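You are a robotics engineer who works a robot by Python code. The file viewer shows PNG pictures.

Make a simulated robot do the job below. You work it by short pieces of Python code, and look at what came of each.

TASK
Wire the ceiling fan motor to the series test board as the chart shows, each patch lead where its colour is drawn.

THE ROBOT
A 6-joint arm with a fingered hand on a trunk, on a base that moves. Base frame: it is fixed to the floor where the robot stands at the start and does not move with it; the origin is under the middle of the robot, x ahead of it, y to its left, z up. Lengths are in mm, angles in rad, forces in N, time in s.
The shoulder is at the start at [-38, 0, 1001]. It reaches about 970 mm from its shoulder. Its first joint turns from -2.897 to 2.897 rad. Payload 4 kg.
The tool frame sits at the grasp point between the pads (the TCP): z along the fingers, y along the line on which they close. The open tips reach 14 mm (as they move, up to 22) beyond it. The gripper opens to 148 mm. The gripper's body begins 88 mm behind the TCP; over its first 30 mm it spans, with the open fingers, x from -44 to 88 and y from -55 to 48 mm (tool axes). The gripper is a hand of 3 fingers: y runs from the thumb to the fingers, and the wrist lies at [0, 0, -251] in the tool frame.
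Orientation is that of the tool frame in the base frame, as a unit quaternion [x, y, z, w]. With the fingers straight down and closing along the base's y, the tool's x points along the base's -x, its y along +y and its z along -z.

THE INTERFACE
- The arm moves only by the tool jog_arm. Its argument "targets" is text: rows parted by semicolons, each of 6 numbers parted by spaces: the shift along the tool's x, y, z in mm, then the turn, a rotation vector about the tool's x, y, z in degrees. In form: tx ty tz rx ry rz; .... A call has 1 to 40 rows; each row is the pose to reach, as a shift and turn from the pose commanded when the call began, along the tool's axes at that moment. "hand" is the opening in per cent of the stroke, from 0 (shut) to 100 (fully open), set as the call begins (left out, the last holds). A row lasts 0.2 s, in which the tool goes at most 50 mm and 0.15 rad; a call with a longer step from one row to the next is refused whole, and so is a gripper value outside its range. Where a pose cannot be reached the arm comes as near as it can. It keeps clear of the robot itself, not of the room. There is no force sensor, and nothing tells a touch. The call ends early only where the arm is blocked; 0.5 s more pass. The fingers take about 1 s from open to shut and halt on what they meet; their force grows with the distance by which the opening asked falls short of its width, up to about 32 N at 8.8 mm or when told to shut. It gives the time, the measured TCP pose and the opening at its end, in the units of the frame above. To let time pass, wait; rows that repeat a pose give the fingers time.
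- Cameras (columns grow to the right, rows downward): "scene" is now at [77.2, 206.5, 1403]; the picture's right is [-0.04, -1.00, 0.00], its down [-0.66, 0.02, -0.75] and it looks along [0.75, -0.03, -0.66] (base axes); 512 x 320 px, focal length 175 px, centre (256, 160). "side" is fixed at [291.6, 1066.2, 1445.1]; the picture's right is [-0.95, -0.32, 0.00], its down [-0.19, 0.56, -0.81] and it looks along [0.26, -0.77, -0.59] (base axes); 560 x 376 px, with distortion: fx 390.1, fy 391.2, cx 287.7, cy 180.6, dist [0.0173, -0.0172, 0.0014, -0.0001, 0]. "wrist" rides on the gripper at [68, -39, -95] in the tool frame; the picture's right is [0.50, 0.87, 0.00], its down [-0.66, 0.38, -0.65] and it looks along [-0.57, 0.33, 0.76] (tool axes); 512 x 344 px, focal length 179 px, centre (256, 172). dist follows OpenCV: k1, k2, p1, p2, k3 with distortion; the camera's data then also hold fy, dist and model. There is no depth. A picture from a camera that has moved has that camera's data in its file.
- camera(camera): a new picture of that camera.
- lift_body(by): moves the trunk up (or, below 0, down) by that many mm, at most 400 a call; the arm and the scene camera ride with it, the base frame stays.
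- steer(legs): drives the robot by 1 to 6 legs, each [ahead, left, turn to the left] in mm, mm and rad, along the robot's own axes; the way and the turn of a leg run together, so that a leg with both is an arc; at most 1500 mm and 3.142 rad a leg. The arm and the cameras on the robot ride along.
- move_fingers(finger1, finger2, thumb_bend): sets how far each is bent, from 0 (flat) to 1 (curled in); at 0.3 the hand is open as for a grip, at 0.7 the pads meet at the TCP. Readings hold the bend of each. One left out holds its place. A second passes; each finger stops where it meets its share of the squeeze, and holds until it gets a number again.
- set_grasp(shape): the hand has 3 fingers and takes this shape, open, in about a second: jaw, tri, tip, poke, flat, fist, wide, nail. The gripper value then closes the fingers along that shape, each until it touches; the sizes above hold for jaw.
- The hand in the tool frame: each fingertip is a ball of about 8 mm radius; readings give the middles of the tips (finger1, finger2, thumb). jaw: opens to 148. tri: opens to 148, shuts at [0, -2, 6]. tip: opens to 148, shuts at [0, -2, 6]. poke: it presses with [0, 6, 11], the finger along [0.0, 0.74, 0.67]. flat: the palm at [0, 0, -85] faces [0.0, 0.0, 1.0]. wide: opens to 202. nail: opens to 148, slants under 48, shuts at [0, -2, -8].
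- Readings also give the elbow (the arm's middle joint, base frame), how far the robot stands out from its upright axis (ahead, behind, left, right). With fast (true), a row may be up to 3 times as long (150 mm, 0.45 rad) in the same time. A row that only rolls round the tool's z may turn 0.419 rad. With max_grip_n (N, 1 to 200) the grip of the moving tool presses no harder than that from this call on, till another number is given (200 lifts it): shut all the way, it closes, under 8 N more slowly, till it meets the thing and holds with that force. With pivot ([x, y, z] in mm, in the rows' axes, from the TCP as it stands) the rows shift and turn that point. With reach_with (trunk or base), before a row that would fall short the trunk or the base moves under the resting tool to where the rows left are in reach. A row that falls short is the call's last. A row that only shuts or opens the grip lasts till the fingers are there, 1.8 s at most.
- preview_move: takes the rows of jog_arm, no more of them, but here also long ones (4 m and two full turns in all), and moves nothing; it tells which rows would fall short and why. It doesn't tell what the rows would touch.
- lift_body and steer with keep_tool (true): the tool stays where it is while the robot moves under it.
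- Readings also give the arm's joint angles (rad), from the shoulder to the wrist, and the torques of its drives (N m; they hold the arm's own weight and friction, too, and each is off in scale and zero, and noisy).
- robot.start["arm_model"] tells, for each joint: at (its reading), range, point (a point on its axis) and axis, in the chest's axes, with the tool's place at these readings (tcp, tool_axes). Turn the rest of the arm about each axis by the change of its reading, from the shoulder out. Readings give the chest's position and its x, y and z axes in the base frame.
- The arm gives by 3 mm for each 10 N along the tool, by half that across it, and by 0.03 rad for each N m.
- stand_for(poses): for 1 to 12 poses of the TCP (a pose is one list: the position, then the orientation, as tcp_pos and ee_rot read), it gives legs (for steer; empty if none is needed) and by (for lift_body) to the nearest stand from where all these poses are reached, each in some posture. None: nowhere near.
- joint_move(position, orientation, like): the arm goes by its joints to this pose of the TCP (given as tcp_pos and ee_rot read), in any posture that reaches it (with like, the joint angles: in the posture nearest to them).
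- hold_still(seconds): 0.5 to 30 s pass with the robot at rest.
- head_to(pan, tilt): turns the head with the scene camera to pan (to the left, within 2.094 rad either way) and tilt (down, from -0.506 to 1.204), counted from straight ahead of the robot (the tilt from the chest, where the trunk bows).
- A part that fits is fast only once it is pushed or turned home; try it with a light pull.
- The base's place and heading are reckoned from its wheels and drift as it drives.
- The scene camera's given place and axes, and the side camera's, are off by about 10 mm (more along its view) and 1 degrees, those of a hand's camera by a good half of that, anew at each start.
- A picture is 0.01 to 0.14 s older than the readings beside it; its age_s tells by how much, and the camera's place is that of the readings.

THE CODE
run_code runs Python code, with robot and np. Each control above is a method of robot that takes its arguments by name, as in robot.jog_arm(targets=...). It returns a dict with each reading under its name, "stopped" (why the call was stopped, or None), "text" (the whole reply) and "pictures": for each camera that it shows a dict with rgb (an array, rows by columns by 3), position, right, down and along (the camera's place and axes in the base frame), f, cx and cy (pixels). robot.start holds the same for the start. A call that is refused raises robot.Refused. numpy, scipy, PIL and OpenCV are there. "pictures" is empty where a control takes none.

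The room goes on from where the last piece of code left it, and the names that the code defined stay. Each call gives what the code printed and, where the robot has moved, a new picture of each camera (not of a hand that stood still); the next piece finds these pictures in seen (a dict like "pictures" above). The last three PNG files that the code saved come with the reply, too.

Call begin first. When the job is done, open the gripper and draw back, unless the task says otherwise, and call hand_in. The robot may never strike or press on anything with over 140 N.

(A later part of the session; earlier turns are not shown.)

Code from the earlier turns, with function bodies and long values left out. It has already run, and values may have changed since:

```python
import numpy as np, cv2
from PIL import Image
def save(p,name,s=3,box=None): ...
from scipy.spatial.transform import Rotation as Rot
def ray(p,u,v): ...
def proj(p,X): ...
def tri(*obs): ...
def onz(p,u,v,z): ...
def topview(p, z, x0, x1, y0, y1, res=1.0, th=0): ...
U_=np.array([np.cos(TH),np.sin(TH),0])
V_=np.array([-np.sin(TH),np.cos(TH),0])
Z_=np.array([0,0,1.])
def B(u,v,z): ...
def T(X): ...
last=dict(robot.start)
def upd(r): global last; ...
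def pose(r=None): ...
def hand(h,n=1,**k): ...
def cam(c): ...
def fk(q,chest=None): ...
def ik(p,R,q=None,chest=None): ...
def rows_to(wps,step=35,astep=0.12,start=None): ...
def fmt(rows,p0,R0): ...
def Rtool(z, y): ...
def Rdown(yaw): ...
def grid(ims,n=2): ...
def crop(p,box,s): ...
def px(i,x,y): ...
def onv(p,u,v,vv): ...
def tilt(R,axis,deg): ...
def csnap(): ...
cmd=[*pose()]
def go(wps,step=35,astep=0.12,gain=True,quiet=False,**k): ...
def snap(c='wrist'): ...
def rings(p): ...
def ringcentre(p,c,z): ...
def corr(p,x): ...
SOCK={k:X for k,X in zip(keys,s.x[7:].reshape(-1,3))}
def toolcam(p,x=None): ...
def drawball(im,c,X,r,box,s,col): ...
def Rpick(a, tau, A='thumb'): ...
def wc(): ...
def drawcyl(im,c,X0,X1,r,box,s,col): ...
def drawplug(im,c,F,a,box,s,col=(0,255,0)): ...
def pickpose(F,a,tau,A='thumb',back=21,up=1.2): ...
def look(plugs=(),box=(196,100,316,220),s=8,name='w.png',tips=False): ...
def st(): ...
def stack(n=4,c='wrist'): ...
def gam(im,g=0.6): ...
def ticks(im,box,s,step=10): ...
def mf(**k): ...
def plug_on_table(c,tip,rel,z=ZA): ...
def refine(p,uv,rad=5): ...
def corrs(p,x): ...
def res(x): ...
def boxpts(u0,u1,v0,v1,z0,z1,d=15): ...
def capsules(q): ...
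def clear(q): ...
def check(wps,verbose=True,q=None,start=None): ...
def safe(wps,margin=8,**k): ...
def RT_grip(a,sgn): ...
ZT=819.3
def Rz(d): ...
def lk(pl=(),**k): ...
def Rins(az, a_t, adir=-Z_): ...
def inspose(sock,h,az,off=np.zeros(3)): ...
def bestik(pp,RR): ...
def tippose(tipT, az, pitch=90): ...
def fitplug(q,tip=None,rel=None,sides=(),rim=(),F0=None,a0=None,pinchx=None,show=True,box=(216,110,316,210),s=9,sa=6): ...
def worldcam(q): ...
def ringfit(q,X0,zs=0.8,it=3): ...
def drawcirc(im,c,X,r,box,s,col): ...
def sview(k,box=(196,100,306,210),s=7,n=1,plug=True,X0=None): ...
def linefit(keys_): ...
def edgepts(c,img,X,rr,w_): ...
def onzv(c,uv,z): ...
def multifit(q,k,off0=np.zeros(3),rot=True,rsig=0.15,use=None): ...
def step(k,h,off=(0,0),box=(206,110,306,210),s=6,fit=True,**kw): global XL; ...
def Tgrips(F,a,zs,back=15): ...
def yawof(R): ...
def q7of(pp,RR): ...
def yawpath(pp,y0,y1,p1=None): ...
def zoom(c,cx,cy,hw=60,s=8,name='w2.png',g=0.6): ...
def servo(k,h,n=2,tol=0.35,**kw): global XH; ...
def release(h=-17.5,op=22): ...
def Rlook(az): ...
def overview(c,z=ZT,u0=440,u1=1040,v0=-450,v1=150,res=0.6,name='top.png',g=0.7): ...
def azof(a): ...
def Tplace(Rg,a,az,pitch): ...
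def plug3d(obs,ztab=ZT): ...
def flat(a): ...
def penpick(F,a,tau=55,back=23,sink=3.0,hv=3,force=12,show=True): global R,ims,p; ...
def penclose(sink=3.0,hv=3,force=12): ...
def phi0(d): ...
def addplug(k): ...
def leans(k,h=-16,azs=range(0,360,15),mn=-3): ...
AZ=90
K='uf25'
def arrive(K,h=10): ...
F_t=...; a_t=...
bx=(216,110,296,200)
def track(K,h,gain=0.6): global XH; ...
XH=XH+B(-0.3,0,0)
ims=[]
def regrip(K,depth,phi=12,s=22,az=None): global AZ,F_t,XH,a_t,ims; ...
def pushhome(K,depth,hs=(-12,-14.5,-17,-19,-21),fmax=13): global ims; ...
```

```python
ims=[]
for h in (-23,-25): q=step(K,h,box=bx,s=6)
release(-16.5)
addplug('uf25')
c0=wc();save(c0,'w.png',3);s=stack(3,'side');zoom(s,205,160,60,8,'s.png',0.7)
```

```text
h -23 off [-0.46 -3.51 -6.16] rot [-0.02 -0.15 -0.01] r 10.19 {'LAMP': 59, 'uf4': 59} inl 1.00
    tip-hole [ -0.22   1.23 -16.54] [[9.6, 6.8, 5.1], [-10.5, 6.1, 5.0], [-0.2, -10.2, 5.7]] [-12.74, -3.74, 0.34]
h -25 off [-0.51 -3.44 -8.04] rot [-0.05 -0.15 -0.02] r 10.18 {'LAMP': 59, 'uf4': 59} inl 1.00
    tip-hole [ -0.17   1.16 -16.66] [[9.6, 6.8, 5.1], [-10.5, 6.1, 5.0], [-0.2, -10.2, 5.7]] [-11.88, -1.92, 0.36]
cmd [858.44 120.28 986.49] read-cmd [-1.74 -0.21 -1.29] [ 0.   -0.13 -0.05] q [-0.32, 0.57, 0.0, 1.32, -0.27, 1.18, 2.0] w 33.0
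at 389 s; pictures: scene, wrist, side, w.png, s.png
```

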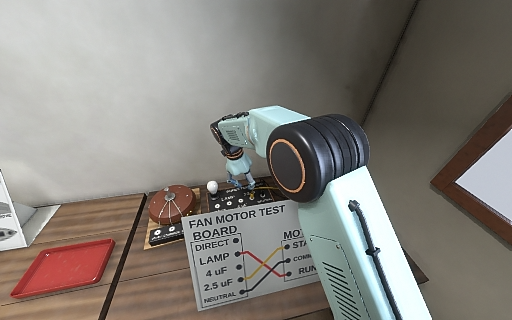

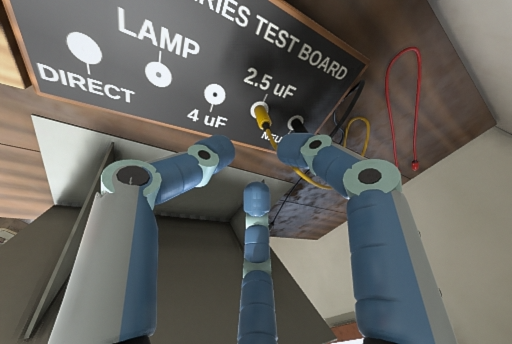

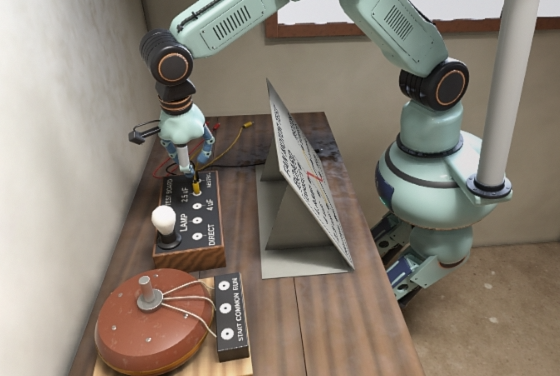

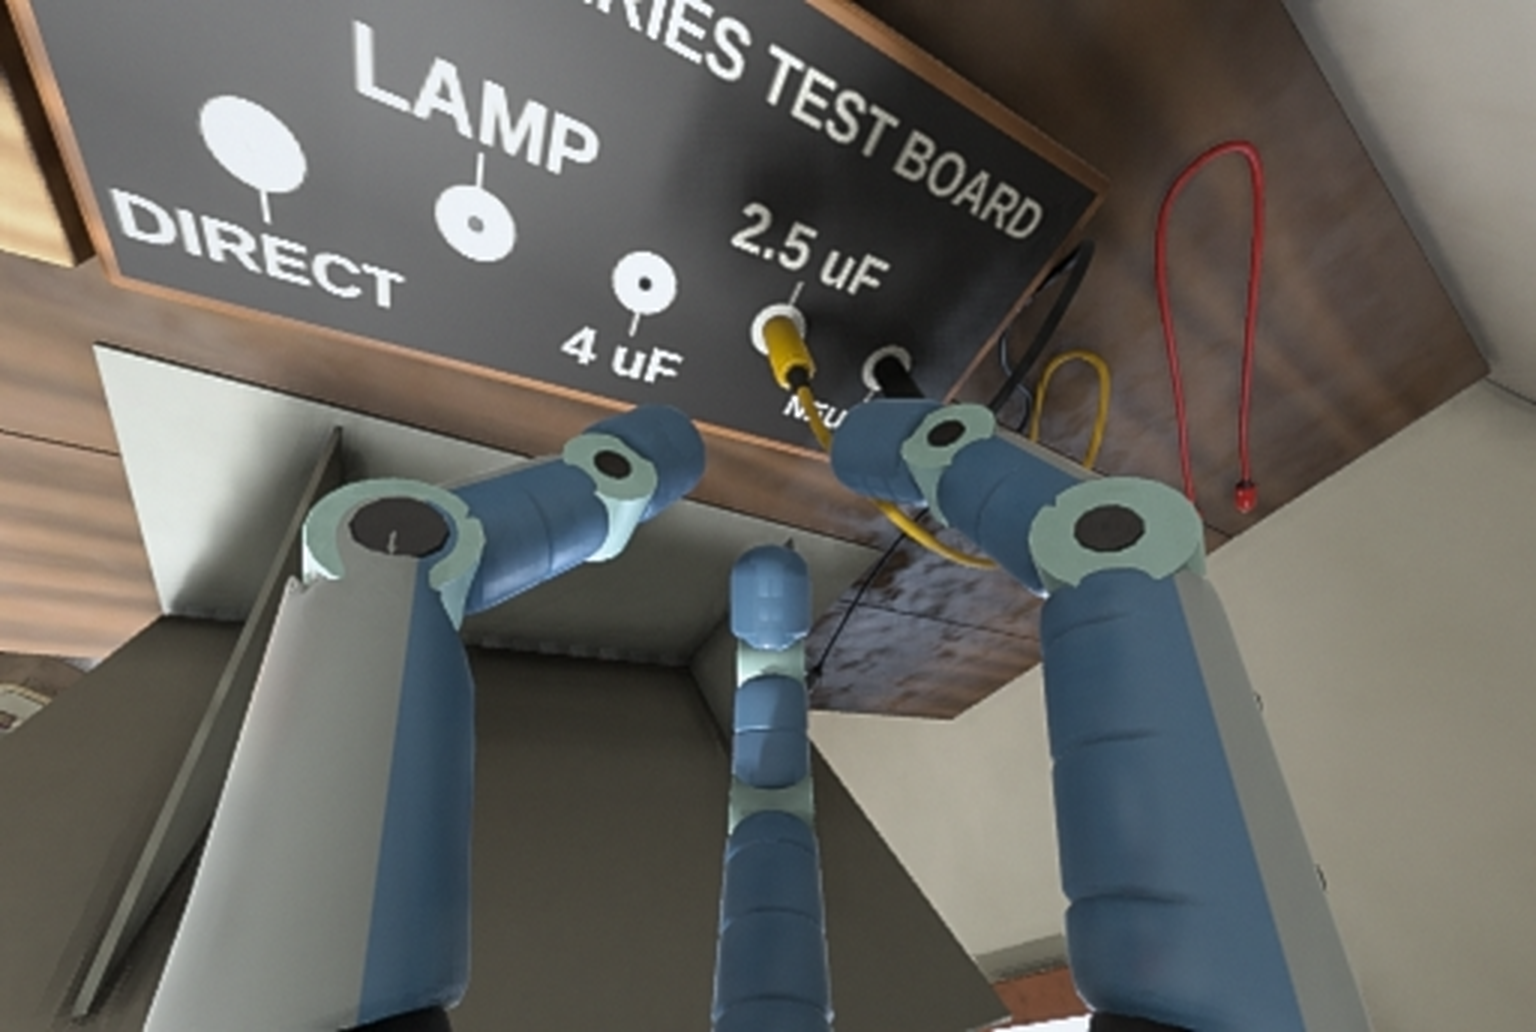

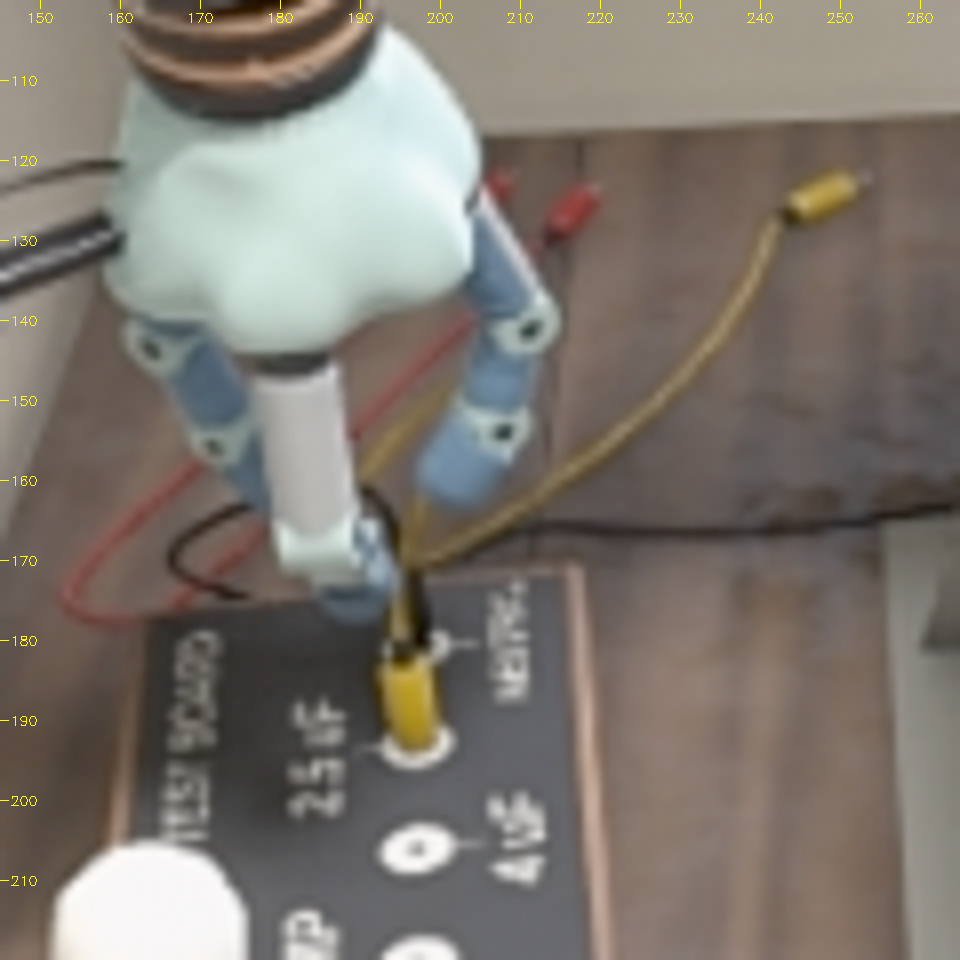

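```python
wps=[(cmd[0]+Z_*40+V_*20,cmd[1].copy()),(B(850,120,1100),Rdown(-170)),(B(850,-120,1080),Rdown(-140))]
check(wps);safe(wps);hand(100,3);c1=wc()
safe((B(850,-260,950),Rdown(-110)));c0=wc()
Image.fromarray(grid([crop(c1,(0,0,512,344),1.8),crop(c0,(0,0,512,344),1.8)])).save('w.png');overview(c1)
s=stack(3,'side');zoom(s,215,165,70,7,'s.png',0.7);None
```

```text
ik err 0.0 lim 0.66 [0.21, 0.43, 0.0, 1.27, 0.03, 1.29, 0.65] {}
cmd [ 850. -120. 1080.] read-cmd [1.12 3.69 1.1 ] [0.18 0.37 0.22] q [0.2, 0.43, 0.0, 1.26, 0.04, 1.3, 0.65] w 32.9
cmd [ 850. -260.  950.] read-cmd [0.8  0.76 0.  ] [-0.   -0.    0.17] q [0.43, 0.68, 0.0, 1.23, 0.07, 1.1, -0.12] w 147.3
at 395 s; pictures: scene, wrist, side, w.png, top.png, s.png
```

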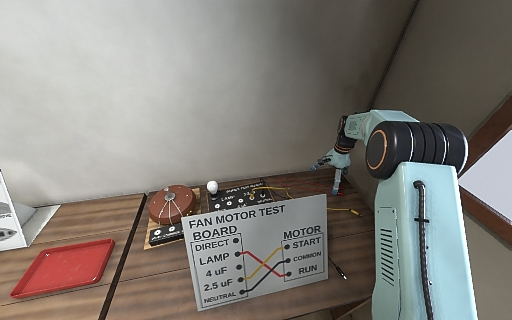

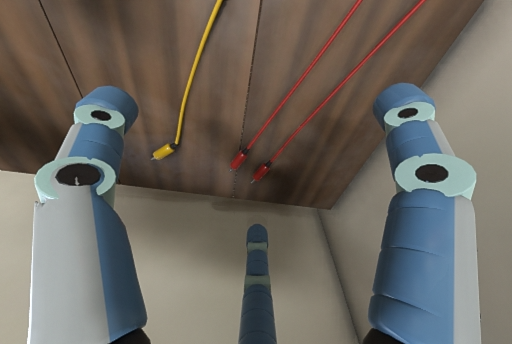

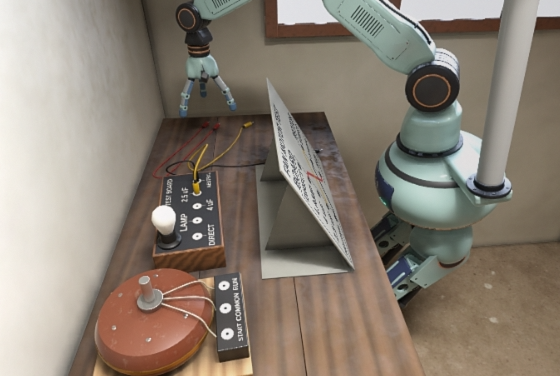

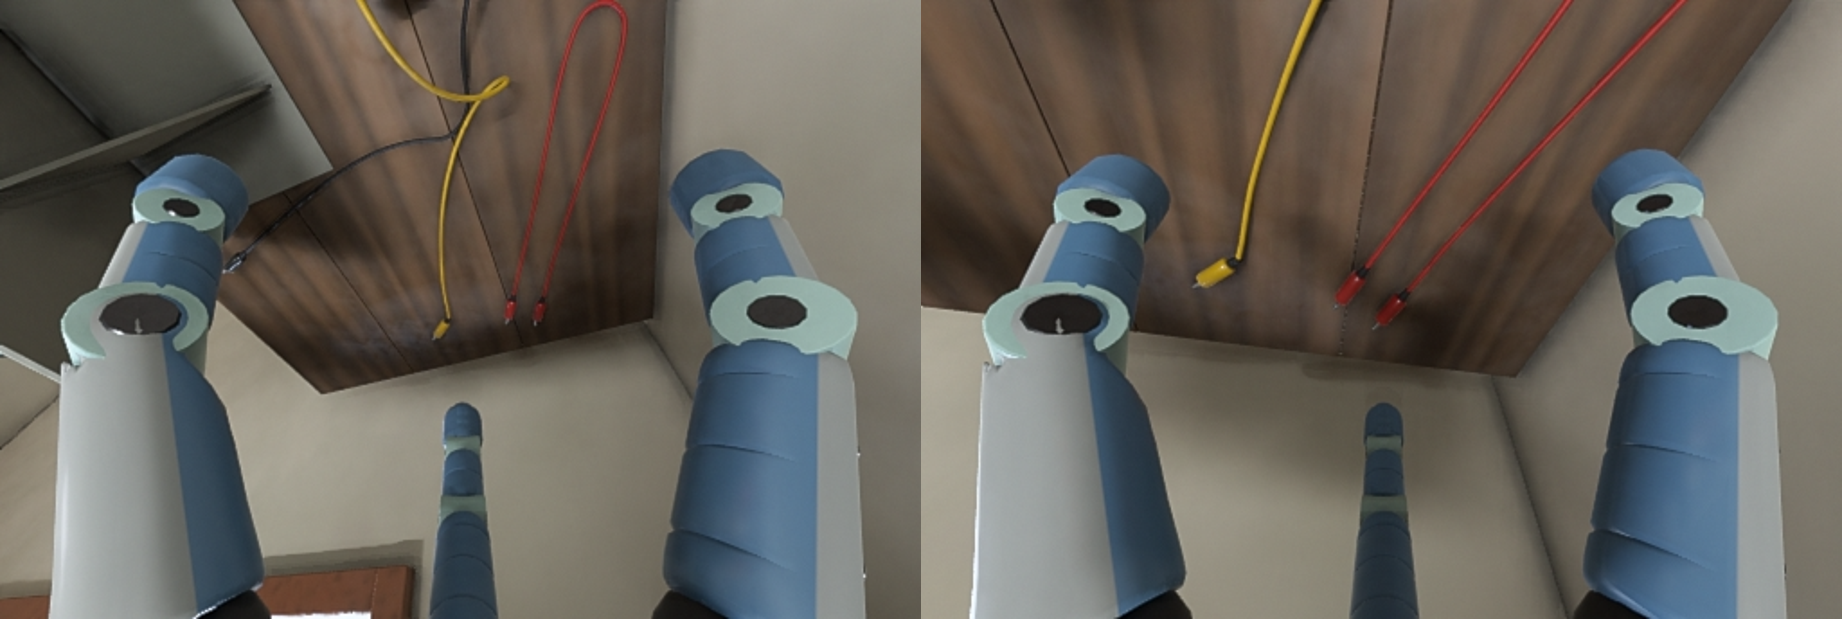

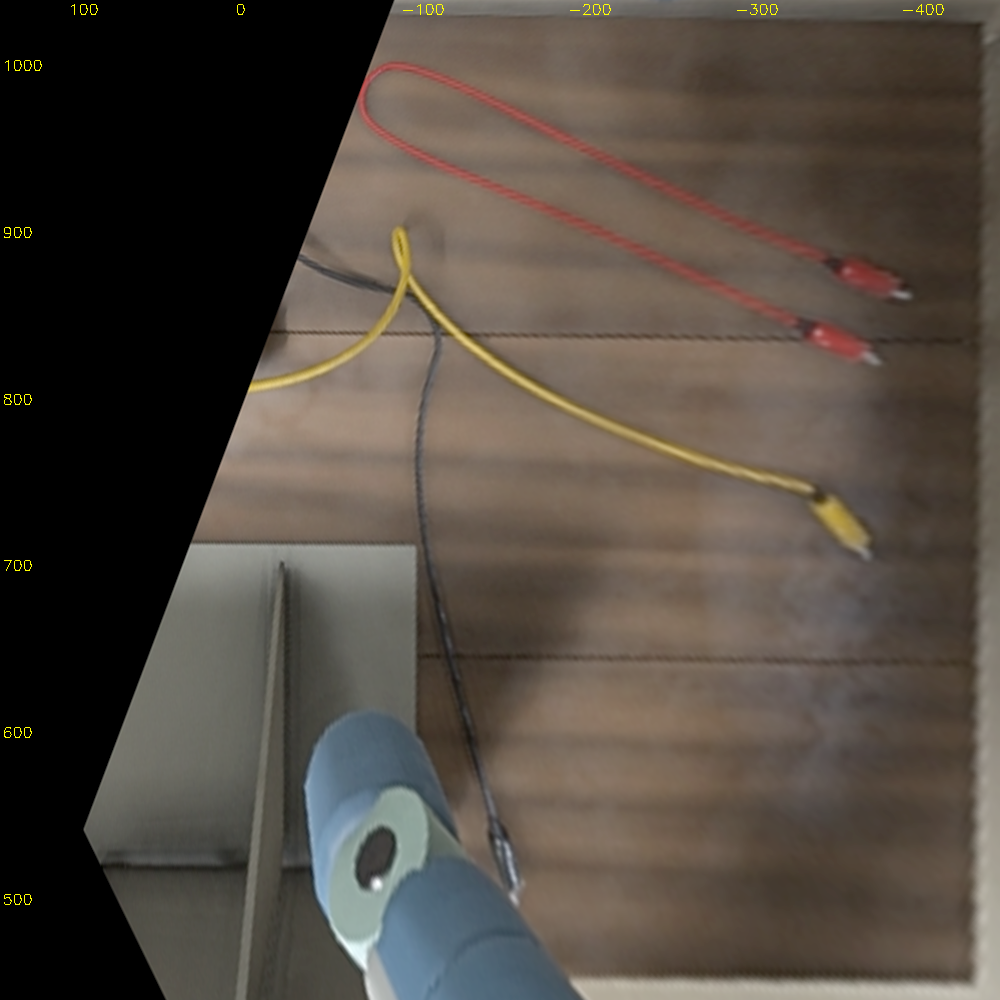

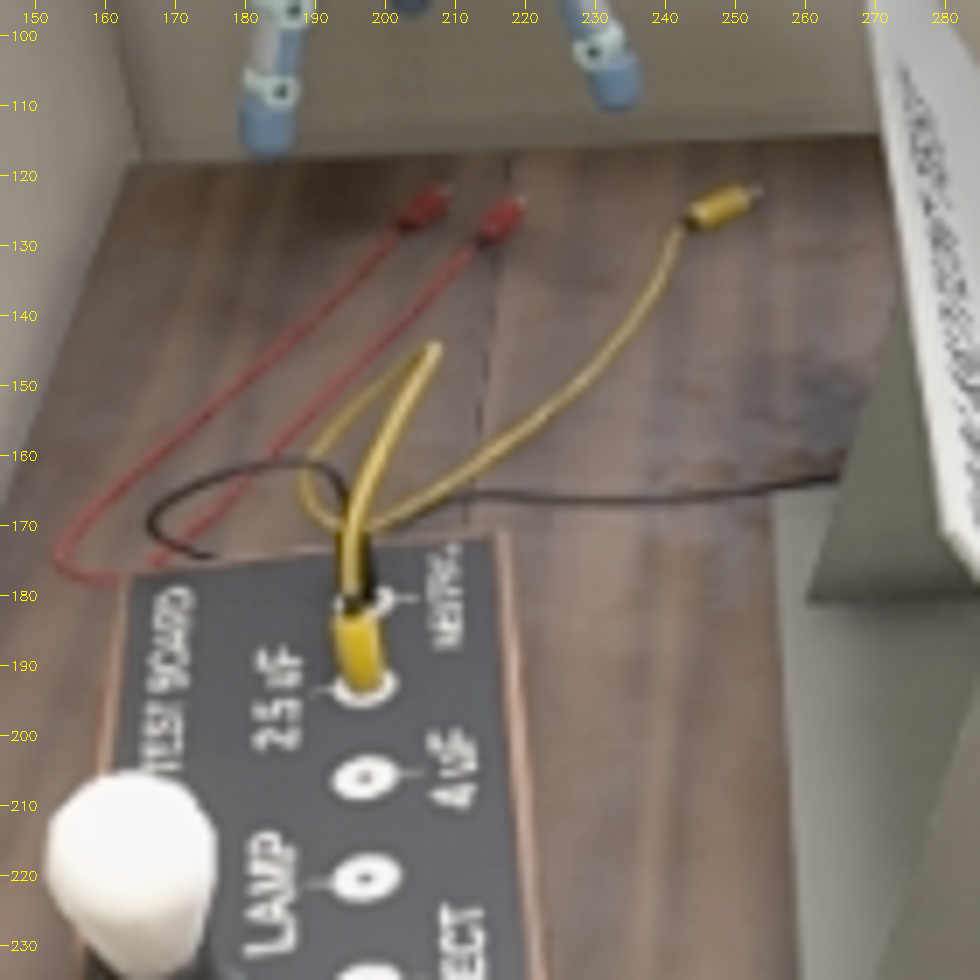

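```python
F_t,a_t=np.array([-0.8,-5.6,27.9]),phi0(34)
leans('LAMP',h=-11,azs=range(0,360,10),mn=-12)
print()
for k in ('RUN','COMMON','START'): leans(k,h=-11,azs=range(0,360,20),mn=0)
```

```text
LAMP 90 [[1.01, -0.58, 1.46, 2.32]] [('bulb', (-4, 'palm')), ('chart', (39, 'fore'))]
LAMP 100 [[1.16, -0.65, 1.33, 2.25]] [('bulb', (2, 'f30')), ('chart', (39, 'fore'))]
LAMP 110 [[1.3, -0.72, 1.2, 2.18]] [('bulb', (-2, 'f30')), ('chart', (33, 'fore'))]
LAMP 120 [[1.43, -0.8, 1.07, 2.12]] [('bulb', (-7, 'f30')), ('chart', (22, 'wrist'))]
LAMP 130 [[1.55, -0.88, 0.95, 2.06]] [('bulb', (-6, 'f30')), ('chart', (2, 'wrist'))]
LAMP 230 [[1.91, 1.21, 0.37, -1.8]] [('chart', (0, 'wrist')), ('plug_uf25', (50, 'palm'))]
LAMP 240 [[1.84, 1.07, 0.5, -1.84]] [('chart', (21, 'wrist')), ('plug_uf25', (39, 'f270'))]
LAMP 250 [[1.76, 0.96, 0.64, -1.89]] [('plug_uf25', (26, 'f270')), ('chart', (42, 'fore'))]
LAMP 260 [[1.66, 0.86, 0.77, -1.94]] [('plug_uf25', (14, 'f270')), ('bulb', (39, 'f150'))]
LAMP 270 [[1.55, 0.76, 0.91, -2.01]] [('plug_uf25', (4, 'f270')), ('bulb', (32, 'f150'))]
LAMP 280 [[1.42, 0.68, 1.04, -2.07]] [('plug_uf25', (3, 'f270')), ('bulb', (24, 'f150'))]
LAMP 290 [[1.29, 0.61, 1.18, -2.14]] [('plug_uf25', (12, 'f270')), ('bulb', (16, 'f150'))]
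LAMP 300 [[1.15, 0.54, 1.31, -2.21]] [('bulb', (8, 'f150')), ('plug_uf25', (24, 'cam'))]
LAMP 310 [[0.99, 0.47, 1.45, -2.29]] [('bulb', (1, 'f150')), ('backwall', (5, 'wrist'))]

RUN 100 [[0.6, -0.57, 1.67, 2.31]] [('motor', (8, 'f270')), ('chart', (23, 'fore'))]
RUN 120 [[1.03, -0.69, 1.35, 2.19]] [('motor', (11, 'f30')), ('chart', (51, 'fore'))]
RUN 140 [[1.33, -0.84, 1.08, 2.07]] [('motor', (11, 'f30')), ('chart', (54, 'fore'))]
RUN 160 [[1.58, -1.02, 0.81, 1.95]] [('motor', (12, 'f30')), ('chart', (27, 'wrist'))]
RUN 260 [[1.71, 0.93, 0.52, -1.75]] [('chart', (6, 'wrist')), ('motor', (12, 'f150'))]
RUN 280 [[1.51, 0.75, 0.81, -1.88]] [('motor', (11, 'f150')), ('bulb', (35, 'palm'))]
RUN 300 [[1.24, 0.6, 1.1, -2.02]] [('motor', (12, 'f150')), ('bulb', (18, 'palm'))]
RUN 320 [[0.91, 0.47, 1.41, -2.17]] [('motor', (8, 'f270')), ('bulb', (15, 'palm'))]
COMMON 120 [[0.72, -0.67, 1.5, 2.13]] [('motor', (5, 'f30')), ('shaft', (56, 'f30'))]
COMMON 140 [[1.13, -0.79, 1.18, 2.02]] [('motor', (10, 'f30')), ('shaft', (72, 'f30'))]
COMMON 160 [[1.41, -0.95, 0.9, 1.9]] [('motor', (11, 'f30')), ('chart', (71, 'fore'))]
COMMON 180 [[1.62, -1.12, 0.63, 1.77]] [('motor', (14, 'f30')), ('chart', (30, 'wrist'))]
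COMMON 260 [[1.63, 0.86, 0.49, -1.61]] [('chart', (2, 'wrist')), ('motor', (6, 'f150'))]
COMMON 280 [[1.42, 0.72, 0.79, -1.78]] [('motor', (3, 'f150')), ('chart', (35, 'fore'))]
START 140 [[0.85, -0.75, 1.31, 1.95]] [('motor', (18, 'f30')), ('shaft', (96, 'f30'))]
START 160 [[1.21, -0.88, 0.99, 1.83]] [('motor', (23, 'f30')), ('chart', (98, 'fore'))]
START 180 [[1.46, -1.02, 0.7, 1.69]] [('motor', (19, 'f150')), ('chart', (77, 'fore'))]
START 200 [[1.62, -1.14, 0.43, 1.48]] [('motor', (14, 'f150')), ('chart', (26, 'wrist'))]
START 280 [[1.32, 0.68, 0.79, -1.67]] [('motor', (3, 'f270')), ('chart', (29, 'fore'))]
at 395 s; pictures: none, as the robot has not moved
```

```python
FA,a_=plug_on_table(c0,(231.0,169.5),(247.5,149.8),z=825.5)
p,R=pickpose(FA,a_,56,back=23,up=2.2)
wps=[(B(850,-290,930),Rpick(T(a_),20)),(p+Z_*55,R)];check(wps+[(p,R)])
safe(wps,hand=40,step=20);cb=wc();zoom(cb,*proj(cb,FA-a_*15),hw=50,s=9);None
```

```text
len 45.6 F [ 833.8  -356.51  825.5 ] a [-0.45 -0.89  0.  ]
ik err 0.0 lim 0.60 [0.21, 1.16, 0.0, 0.91, -0.93, 1.38, -0.92] {'chart': (-21, 'fore'), 'backwall': (15, 'wrist')}
cmd [ 844.12 -335.83  893.27] read-cmd [-1.71 -1.1   1.63] [-0.21 -0.2  -0.14] q [0.21, 1.05, 0.0, 0.96, -0.92, 1.41, -0.95] w 58.9
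at 399 s; pictures: scene, wrist, side, w2.png
```

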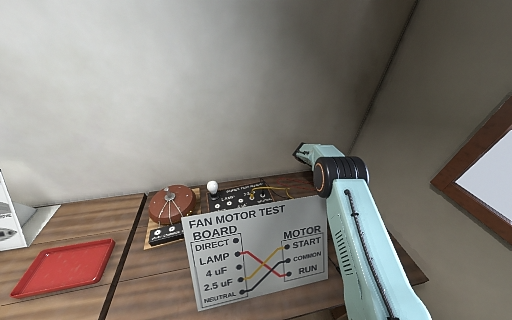

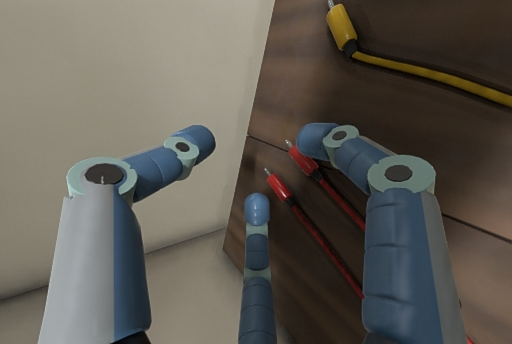

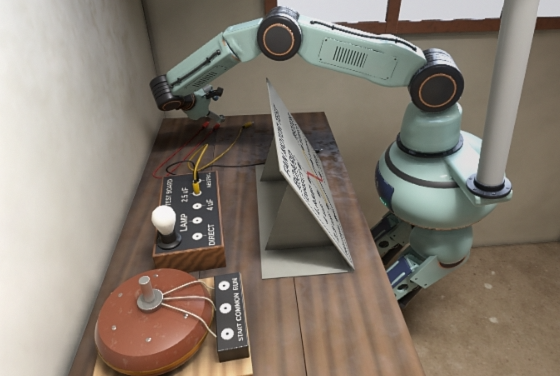

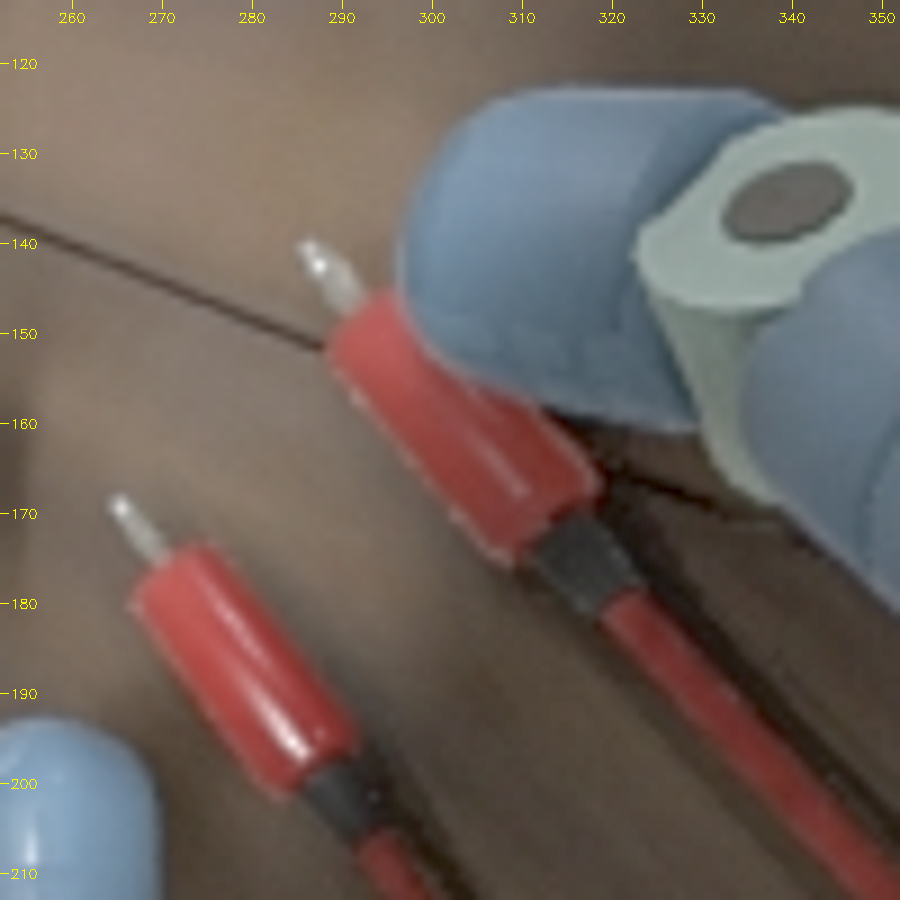

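```python
FA,a_=plug_on_table(cb,(285.6,139.8),(320.8,180.0),z=825.5)
print(clear(np.array(last['joint angles']))['chart'])
keep=last
for dz in (0,65):
    last=dict(keep);cp=np.array(keep['chest position'])+Z_*dz*0.96+U_*dz*0.058;cR=Rot.from_rotvec(-V_*dz*0.00043).as_matrix()@np.array(keep['chest axes']).T
    last['chest position']=cp;last['chest axes']=cR.T
    for tau in (56,50,45):
        pp,RR=pickpose(FA,a_,tau,back=23,up=-1);q_,e=ik(pp,RR);cl=clear(q_);print(dz,tau,round(e,1),cl['chart'],cl['backwall'])
last=keep
```

```text
len 53.7 F [ 830.75 -357.28  825.5 ] a [-0.43 -0.9   0.  ]
(13, 'fore')
0 56 0.0 (-18, 'fore') (23, 'wrist')
0 50 0.0 (-5, 'fore') (30, 'wrist')
0 45 0.0 (7, 'fore') (37, 'wrist')
65 56 0.0 (-5, 'fore') (23, 'wrist')
65 50 0.0 (11, 'fore') (30, 'wrist')
65 45 0.0 (23, 'fore') (37, 'wrist')
at 399 s; pictures: none, as the robot has not moved
```

```python
for sg,n,pg,Rg in Tgrips(FA,a_,ZT): print(sg,n,'yaw %.0f'%yawof(Rg),'two-finger side',T(RT_grip(a_,sg)[:,1]),q7of(pg,Rg))
sg,n,pg,Rg=Tgrips(FA,a_,ZT)[3]
wps=[(B(840,-310,930),Rpick(T(a_),25)),(B(830,-290,920),Rg)];check(wps+[(pg+Z_*45,Rg),(pg,Rg)]);safe(wps,step=20)
upd(robot.set_grasp(shape='nail'));hand(21,3)
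safe([(pg+Z_*45,Rg),(pg+Z_*16,Rg)],step=12);bx=(186,110,326,230);c,i=look([(FA,a_)],box=bx,s=7,name=None)
Image.fromarray(ticks(gam(i),bx,7)).save('w2.png');st()
```

```text
1 thumb yaw 65 two-finger side [-0.9   0.43  0.  ] [(np.float64(2.98), (-26, 'rightwall'))]
1 finger2 yaw -55 two-finger side [-0.9   0.43  0.  ] [(np.float64(-1.21), (10, 'rightwall'))]
1 finger1 yaw -175 two-finger side [-0.9   0.43  0.  ] [(np.float64(0.88), (10, 'rightwall'))]
-1 thumb yaw -115 two-finger side [ 0.9  -0.43  0.  ] [(np.float64(-0.16), (6, 'rightwall'))]
-1 finger2 yaw 125 two-finger side [ 0.9  -0.43  0.  ] [(np.float64(1.93), (6, 'rightwall'))]
-1 finger1 yaw 5 two-finger side [ 0.9  -0.43  0.  ] [(np.float64(-2.26), (6, 'rightwall'))]
ik err 0.0 lim 0.67 [0.54, 0.96, 0.0, 1.09, 0.1, 0.97, -0.16] {'chart': (32, 'fore'), 'backwall': (24, 'wrist'), 'rightwall': (6, 'wrist')}
cmd [ 830. -290.  920.] read-cmd [-2.48 -0.55  1.8 ] [ 0.11  0.04 -0.28] q [0.49, 0.7, 0.0, 1.28, 0.09, 1.03, -0.09] w 58.9
Traceback (most recent call last):
  File "code87", line 6, in <module>
    safe([(pg+Z_*45,Rg),(pg+Z_*16,Rg)],step=12);bx=(186,110,326,230);c,i=look([(FA,a_)],box=bx,s=7,name=None)
    ~~~~^^^^^^^^^^^^^^^^^^^^^^^^^^^^^^^^^^^^^^^
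  File "code35", line 37, in safe
    if w_>1.5 or m<margin: raise RuntimeError('unsafe %s %s'%(w_,out))
                           ^^^^^^^^^^^^^^^^^^^^^^^^^^^^^^^^^^^^^^^^^^^
RuntimeError: unsafe 4.981329324333117e-13 {'chart': (105, 'fore'), 'bulb': (435, 'cam'), 'shaft': (620, 'cam'), 'motor': (544, 'cam'), 'plug_NEUTRAL': (254, 'cam'), 'plug_uf25': (301, 'cam'), 'backwall': (111, 'wrist'), 'rightwall': (6, 'wrist')}
at 407 s; pictures: scene, wrist, side
```

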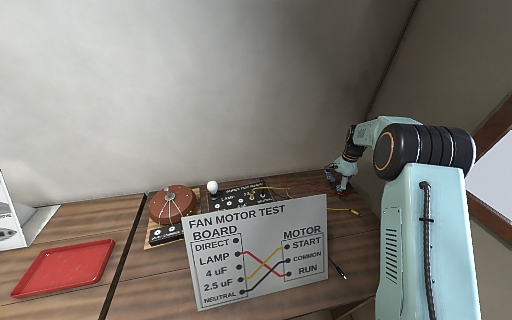

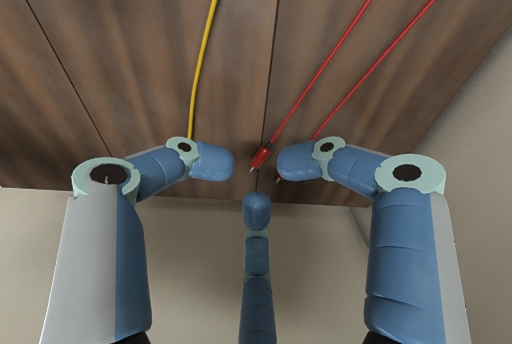

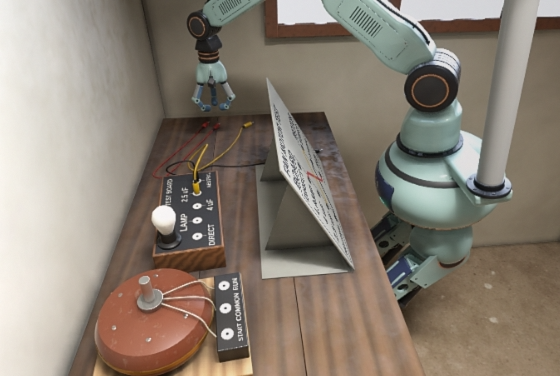

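```python
Rg0=Rg.copy();Rg=tilt(Rg0,[1,0,0],-3);check((pg,Rg))
safe([(pg+Z_*45,Rg),(pg+Z_*16,Rg)],step=12);bx=(186,110,326,230);c,i=look([(FA,a_)],box=bx,s=7,name=None)
Image.fromarray(ticks(gam(i),bx,7)).save('w2.png');st()
```

```text
ik err 0.0 lim 1.02 [0.52, 0.94, 0.0, 1.13, 0.04, 0.91, -0.11] {'rightwall': (18, 'f150')}
cmd [ 841.23 -345.64  835.3 ] read-cmd [-1.15  0.1  -1.3 ] [-0.11 -0.17 -0.03] q [0.53, 0.91, 0.0, 1.14, 0.04, 0.93, -0.11] w 30.7
30.7 [0.67, 0.67, 0.55] [[20.6, 12.5, -7.3], [-19.9, 11.0, -8.2], [0.3, -23.7, -8.0]] [2.86, -22.71, 0.29, -8.88, -0.01, -0.02, 0.01]
at 410 s; pictures: scene, wrist, side, w2.png
```

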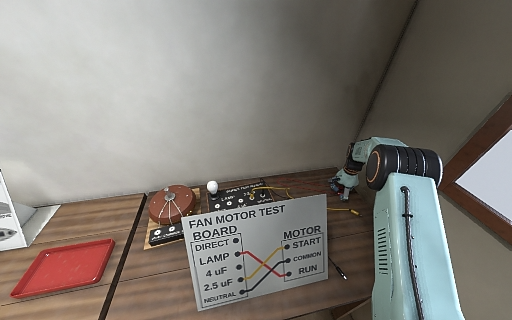

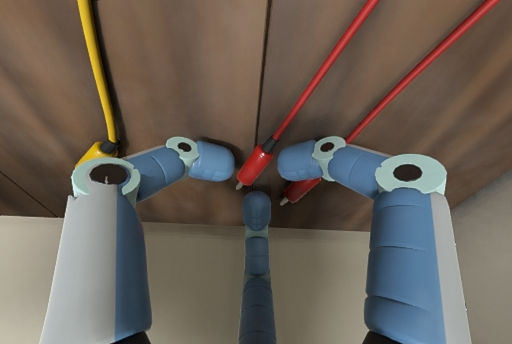

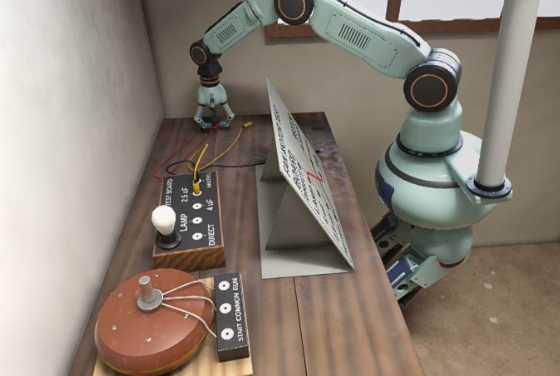

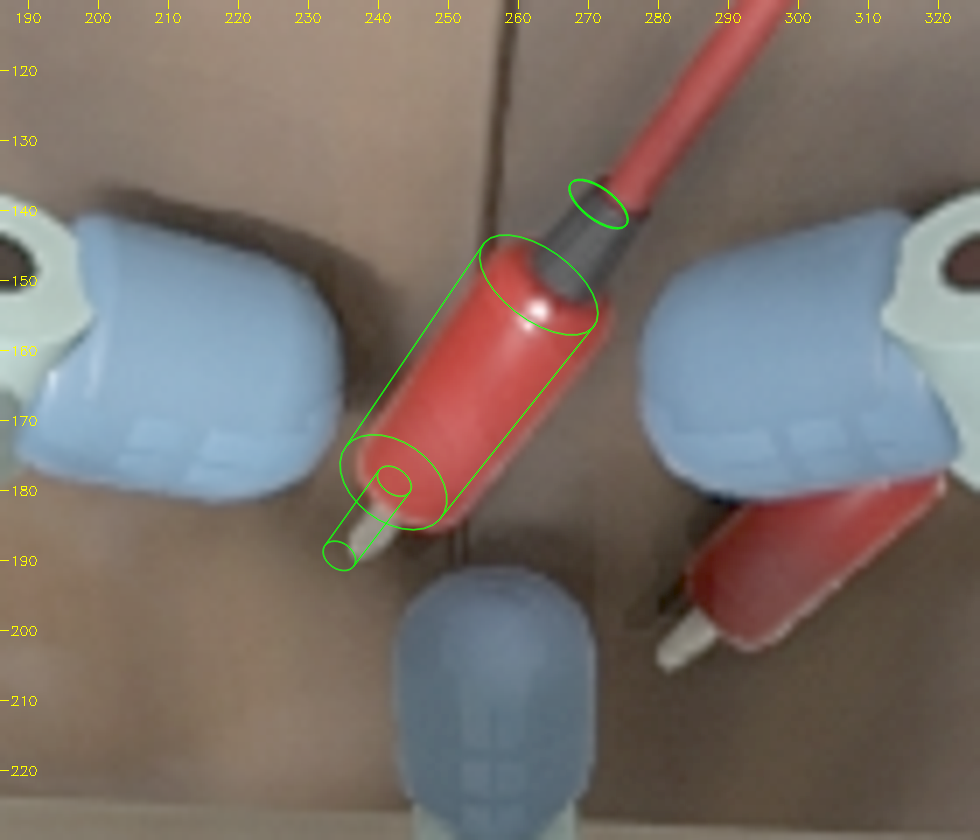

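```python
ims=[];pg=pg+Rg0[:,1]*1.2-a_*0.5
go((pg-Z_*1.0,Rg),step=4,gain=False,quiet=True);st()
hand(0,4,max_grip_n=5);st();lk(box=bx)
go((pg+Z_*30,Rg),step=8,gain=False,quiet=True);st();lk(box=bx)
assert last['grip_width']>12
R2=Tplace(Rg0,a_,198,0)
wps=[(B(760,-300,880),Tplace(Rg0,a_,225,0)),(B(660,-270,870),R2),(B(665,-268,ZT+15),R2)]
check(wps);safe(wps,step=15);st();lk(box=bx)
def setdown(pp,R2,az):
    pp=pp.copy();pp[2]=ZT
    go((pp-Z_*0.5,R2),step=5,gain=False,quiet=True);hand(27,5);safe([(pp+Z_*50,R2)],step=10,quiet=True)
    d=[np.cos(np.radians(az)),np.sin(np.radians(az))]
    safe([(pp+Z_*62,Rpick(d,15))],step=15,quiet=True)
    upd(robot.set_grasp(shape='jaw'));cb=wc();hand(16,3);zoom(cb,*proj(cb,pp+Z_*6),hw=55);return cb
cb=setdown(cmd[0],R2,198)
Image.fromarray(grid(ims,3)).save('w.png')
```

```text
31.2 [0.67, 0.67, 0.55] [[20.6, 11.9, -9.4], [-19.9, 11.0, -8.2], [0.1, -22.8, -9.6]] [2.72, -19.73, 0.32, -8.07, 0.13, 0.11, 0.0]
17.4 [0.72, 0.73, 0.58] [[13.1, 8.3, -8.9], [-9.7, 6.1, -8.9], [-0.5, -18.5, -9.1]] [2.65, -20.16, 0.4, -8.07, -0.23, -0.06, 0.05]
16.3 [0.72, 0.73, 0.58] [[13.1, 8.3, -8.9], [-10.2, 5.9, -8.7], [-0.5, -18.5, -9.1]] [2.41, -22.33, 0.24, -9.09, -0.06, -0.04, 0.02]
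ik err 0.0 lim 0.60 [0.6, 0.54, 0.0, 1.96, 0.18, 0.52, 0.5] {'rightwall': (28, 'wrist')}
cmd [ 665.  -268.   834.3] read-cmd [ 0.45 -3.11  0.2 ] [-0.21  0.36 -0.  ] q [0.6, 0.55, 0.0, 1.95, 0.17, 0.53, 0.51] w 16.3
16.3 [0.72, 0.73, 0.58] [[12.4, 7.3, -8.7], [-10.2, 5.9, -8.7], [-0.5, -18.5, -9.1]] [1.93, -16.57, 0.06, -7.15, 0.09, 0.03, 0.06]
at 430 s; pictures: scene, wrist, side, w2.png
```

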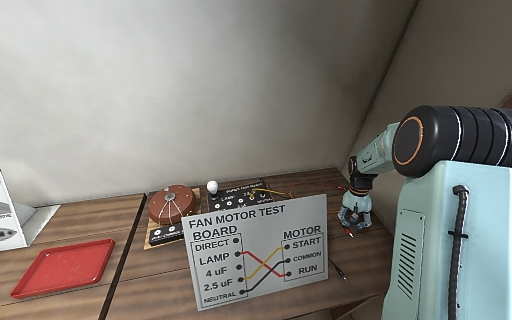

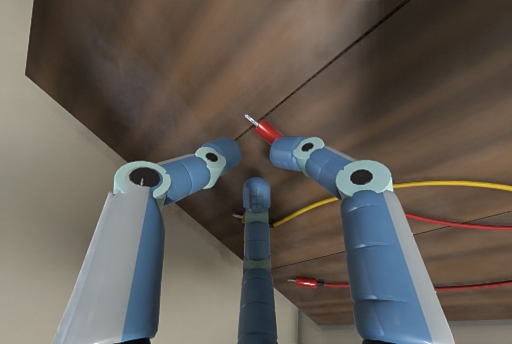

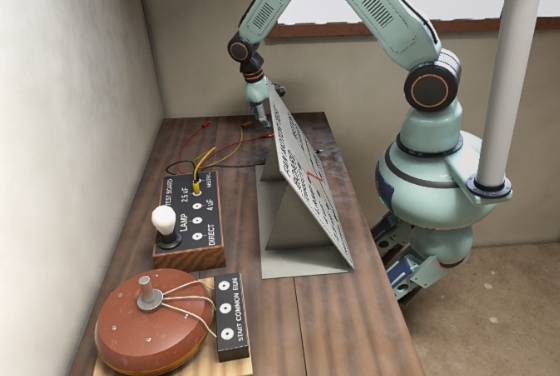

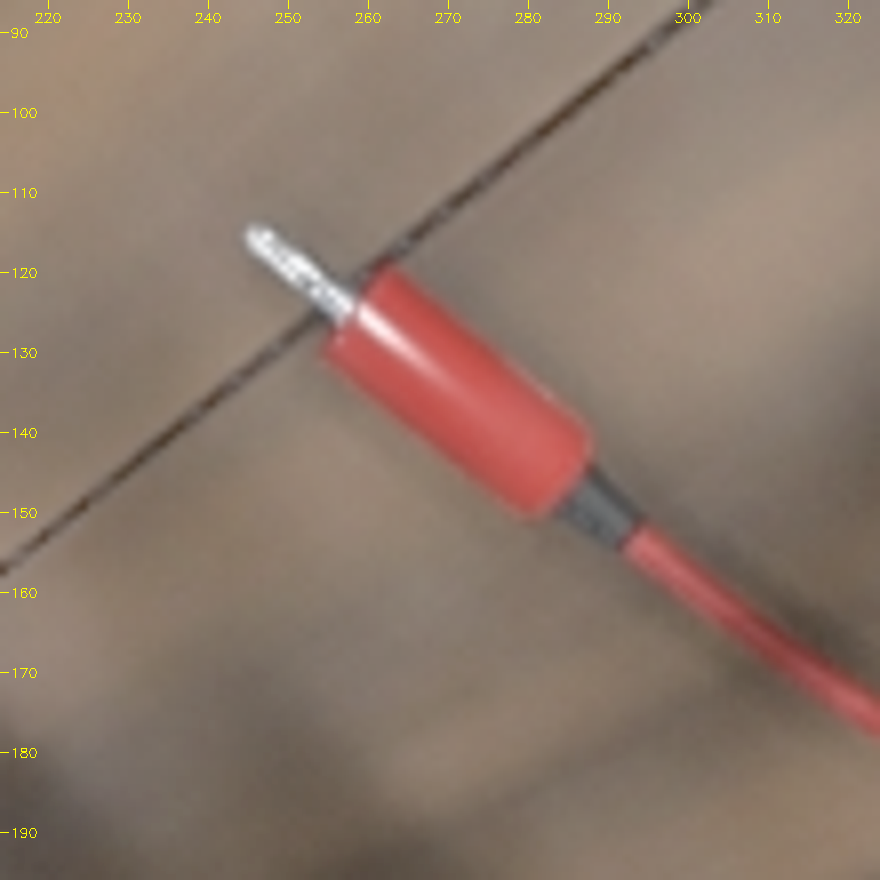

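```python
FA,a_=plug_on_table(cb,(245.0,114.6),(293.0,153.2),z=825.5)
pp,RR=pickpose(FA,a_,57,back=23,up=-1);check((pp,RR))
penpick(FA,a_,57);q=penclose()
```

```text
len 54.2 F [ 647.13 -266.26  825.5 ] a [-0.98 -0.21  0.  ]
ik err 0.0 lim 0.35 [0.33, 1.06, 0.0, 1.17, -0.42, 1.66, -0.4] {'chart': (4, 'fore')}
24.3 [0.64, 0.64, 0.63] [[16.9, 9.6, 5.9], [-18.2, 8.6, 6.3], [-0.1, -19.7, 6.1]] [1.87, -21.17, 0.17, -6.8, -0.22, 0.54, 0.06]
10.7 [0.69, 0.7, 0.68] [[11.1, 2.5, 3.9], [-10.3, 0.7, 5.2], [-0.1, -6.3, 1.7]] [2.0, -21.99, 0.4, -7.12, -0.51, 0.84, 0.03]
9.6 [0.69, 0.7, 0.68] [[11.0, 2.9, 5.3], [-9.7, 2.1, 5.2], [-0.1, -6.3, 1.7]] [1.98, -21.2, 0.28, -7.06, -0.49, 0.9, 0.06]
9.6 [0.69, 0.7, 0.68] [[11.0, 2.9, 5.3], [-9.7, 2.1, 5.2], [-0.1, -6.3, 1.7]] [2.19, -21.12, 0.1, -7.91, -0.53, 0.95, 0.02]
at 438 s; pictures: scene, wrist, side, w.png, w2.png
```

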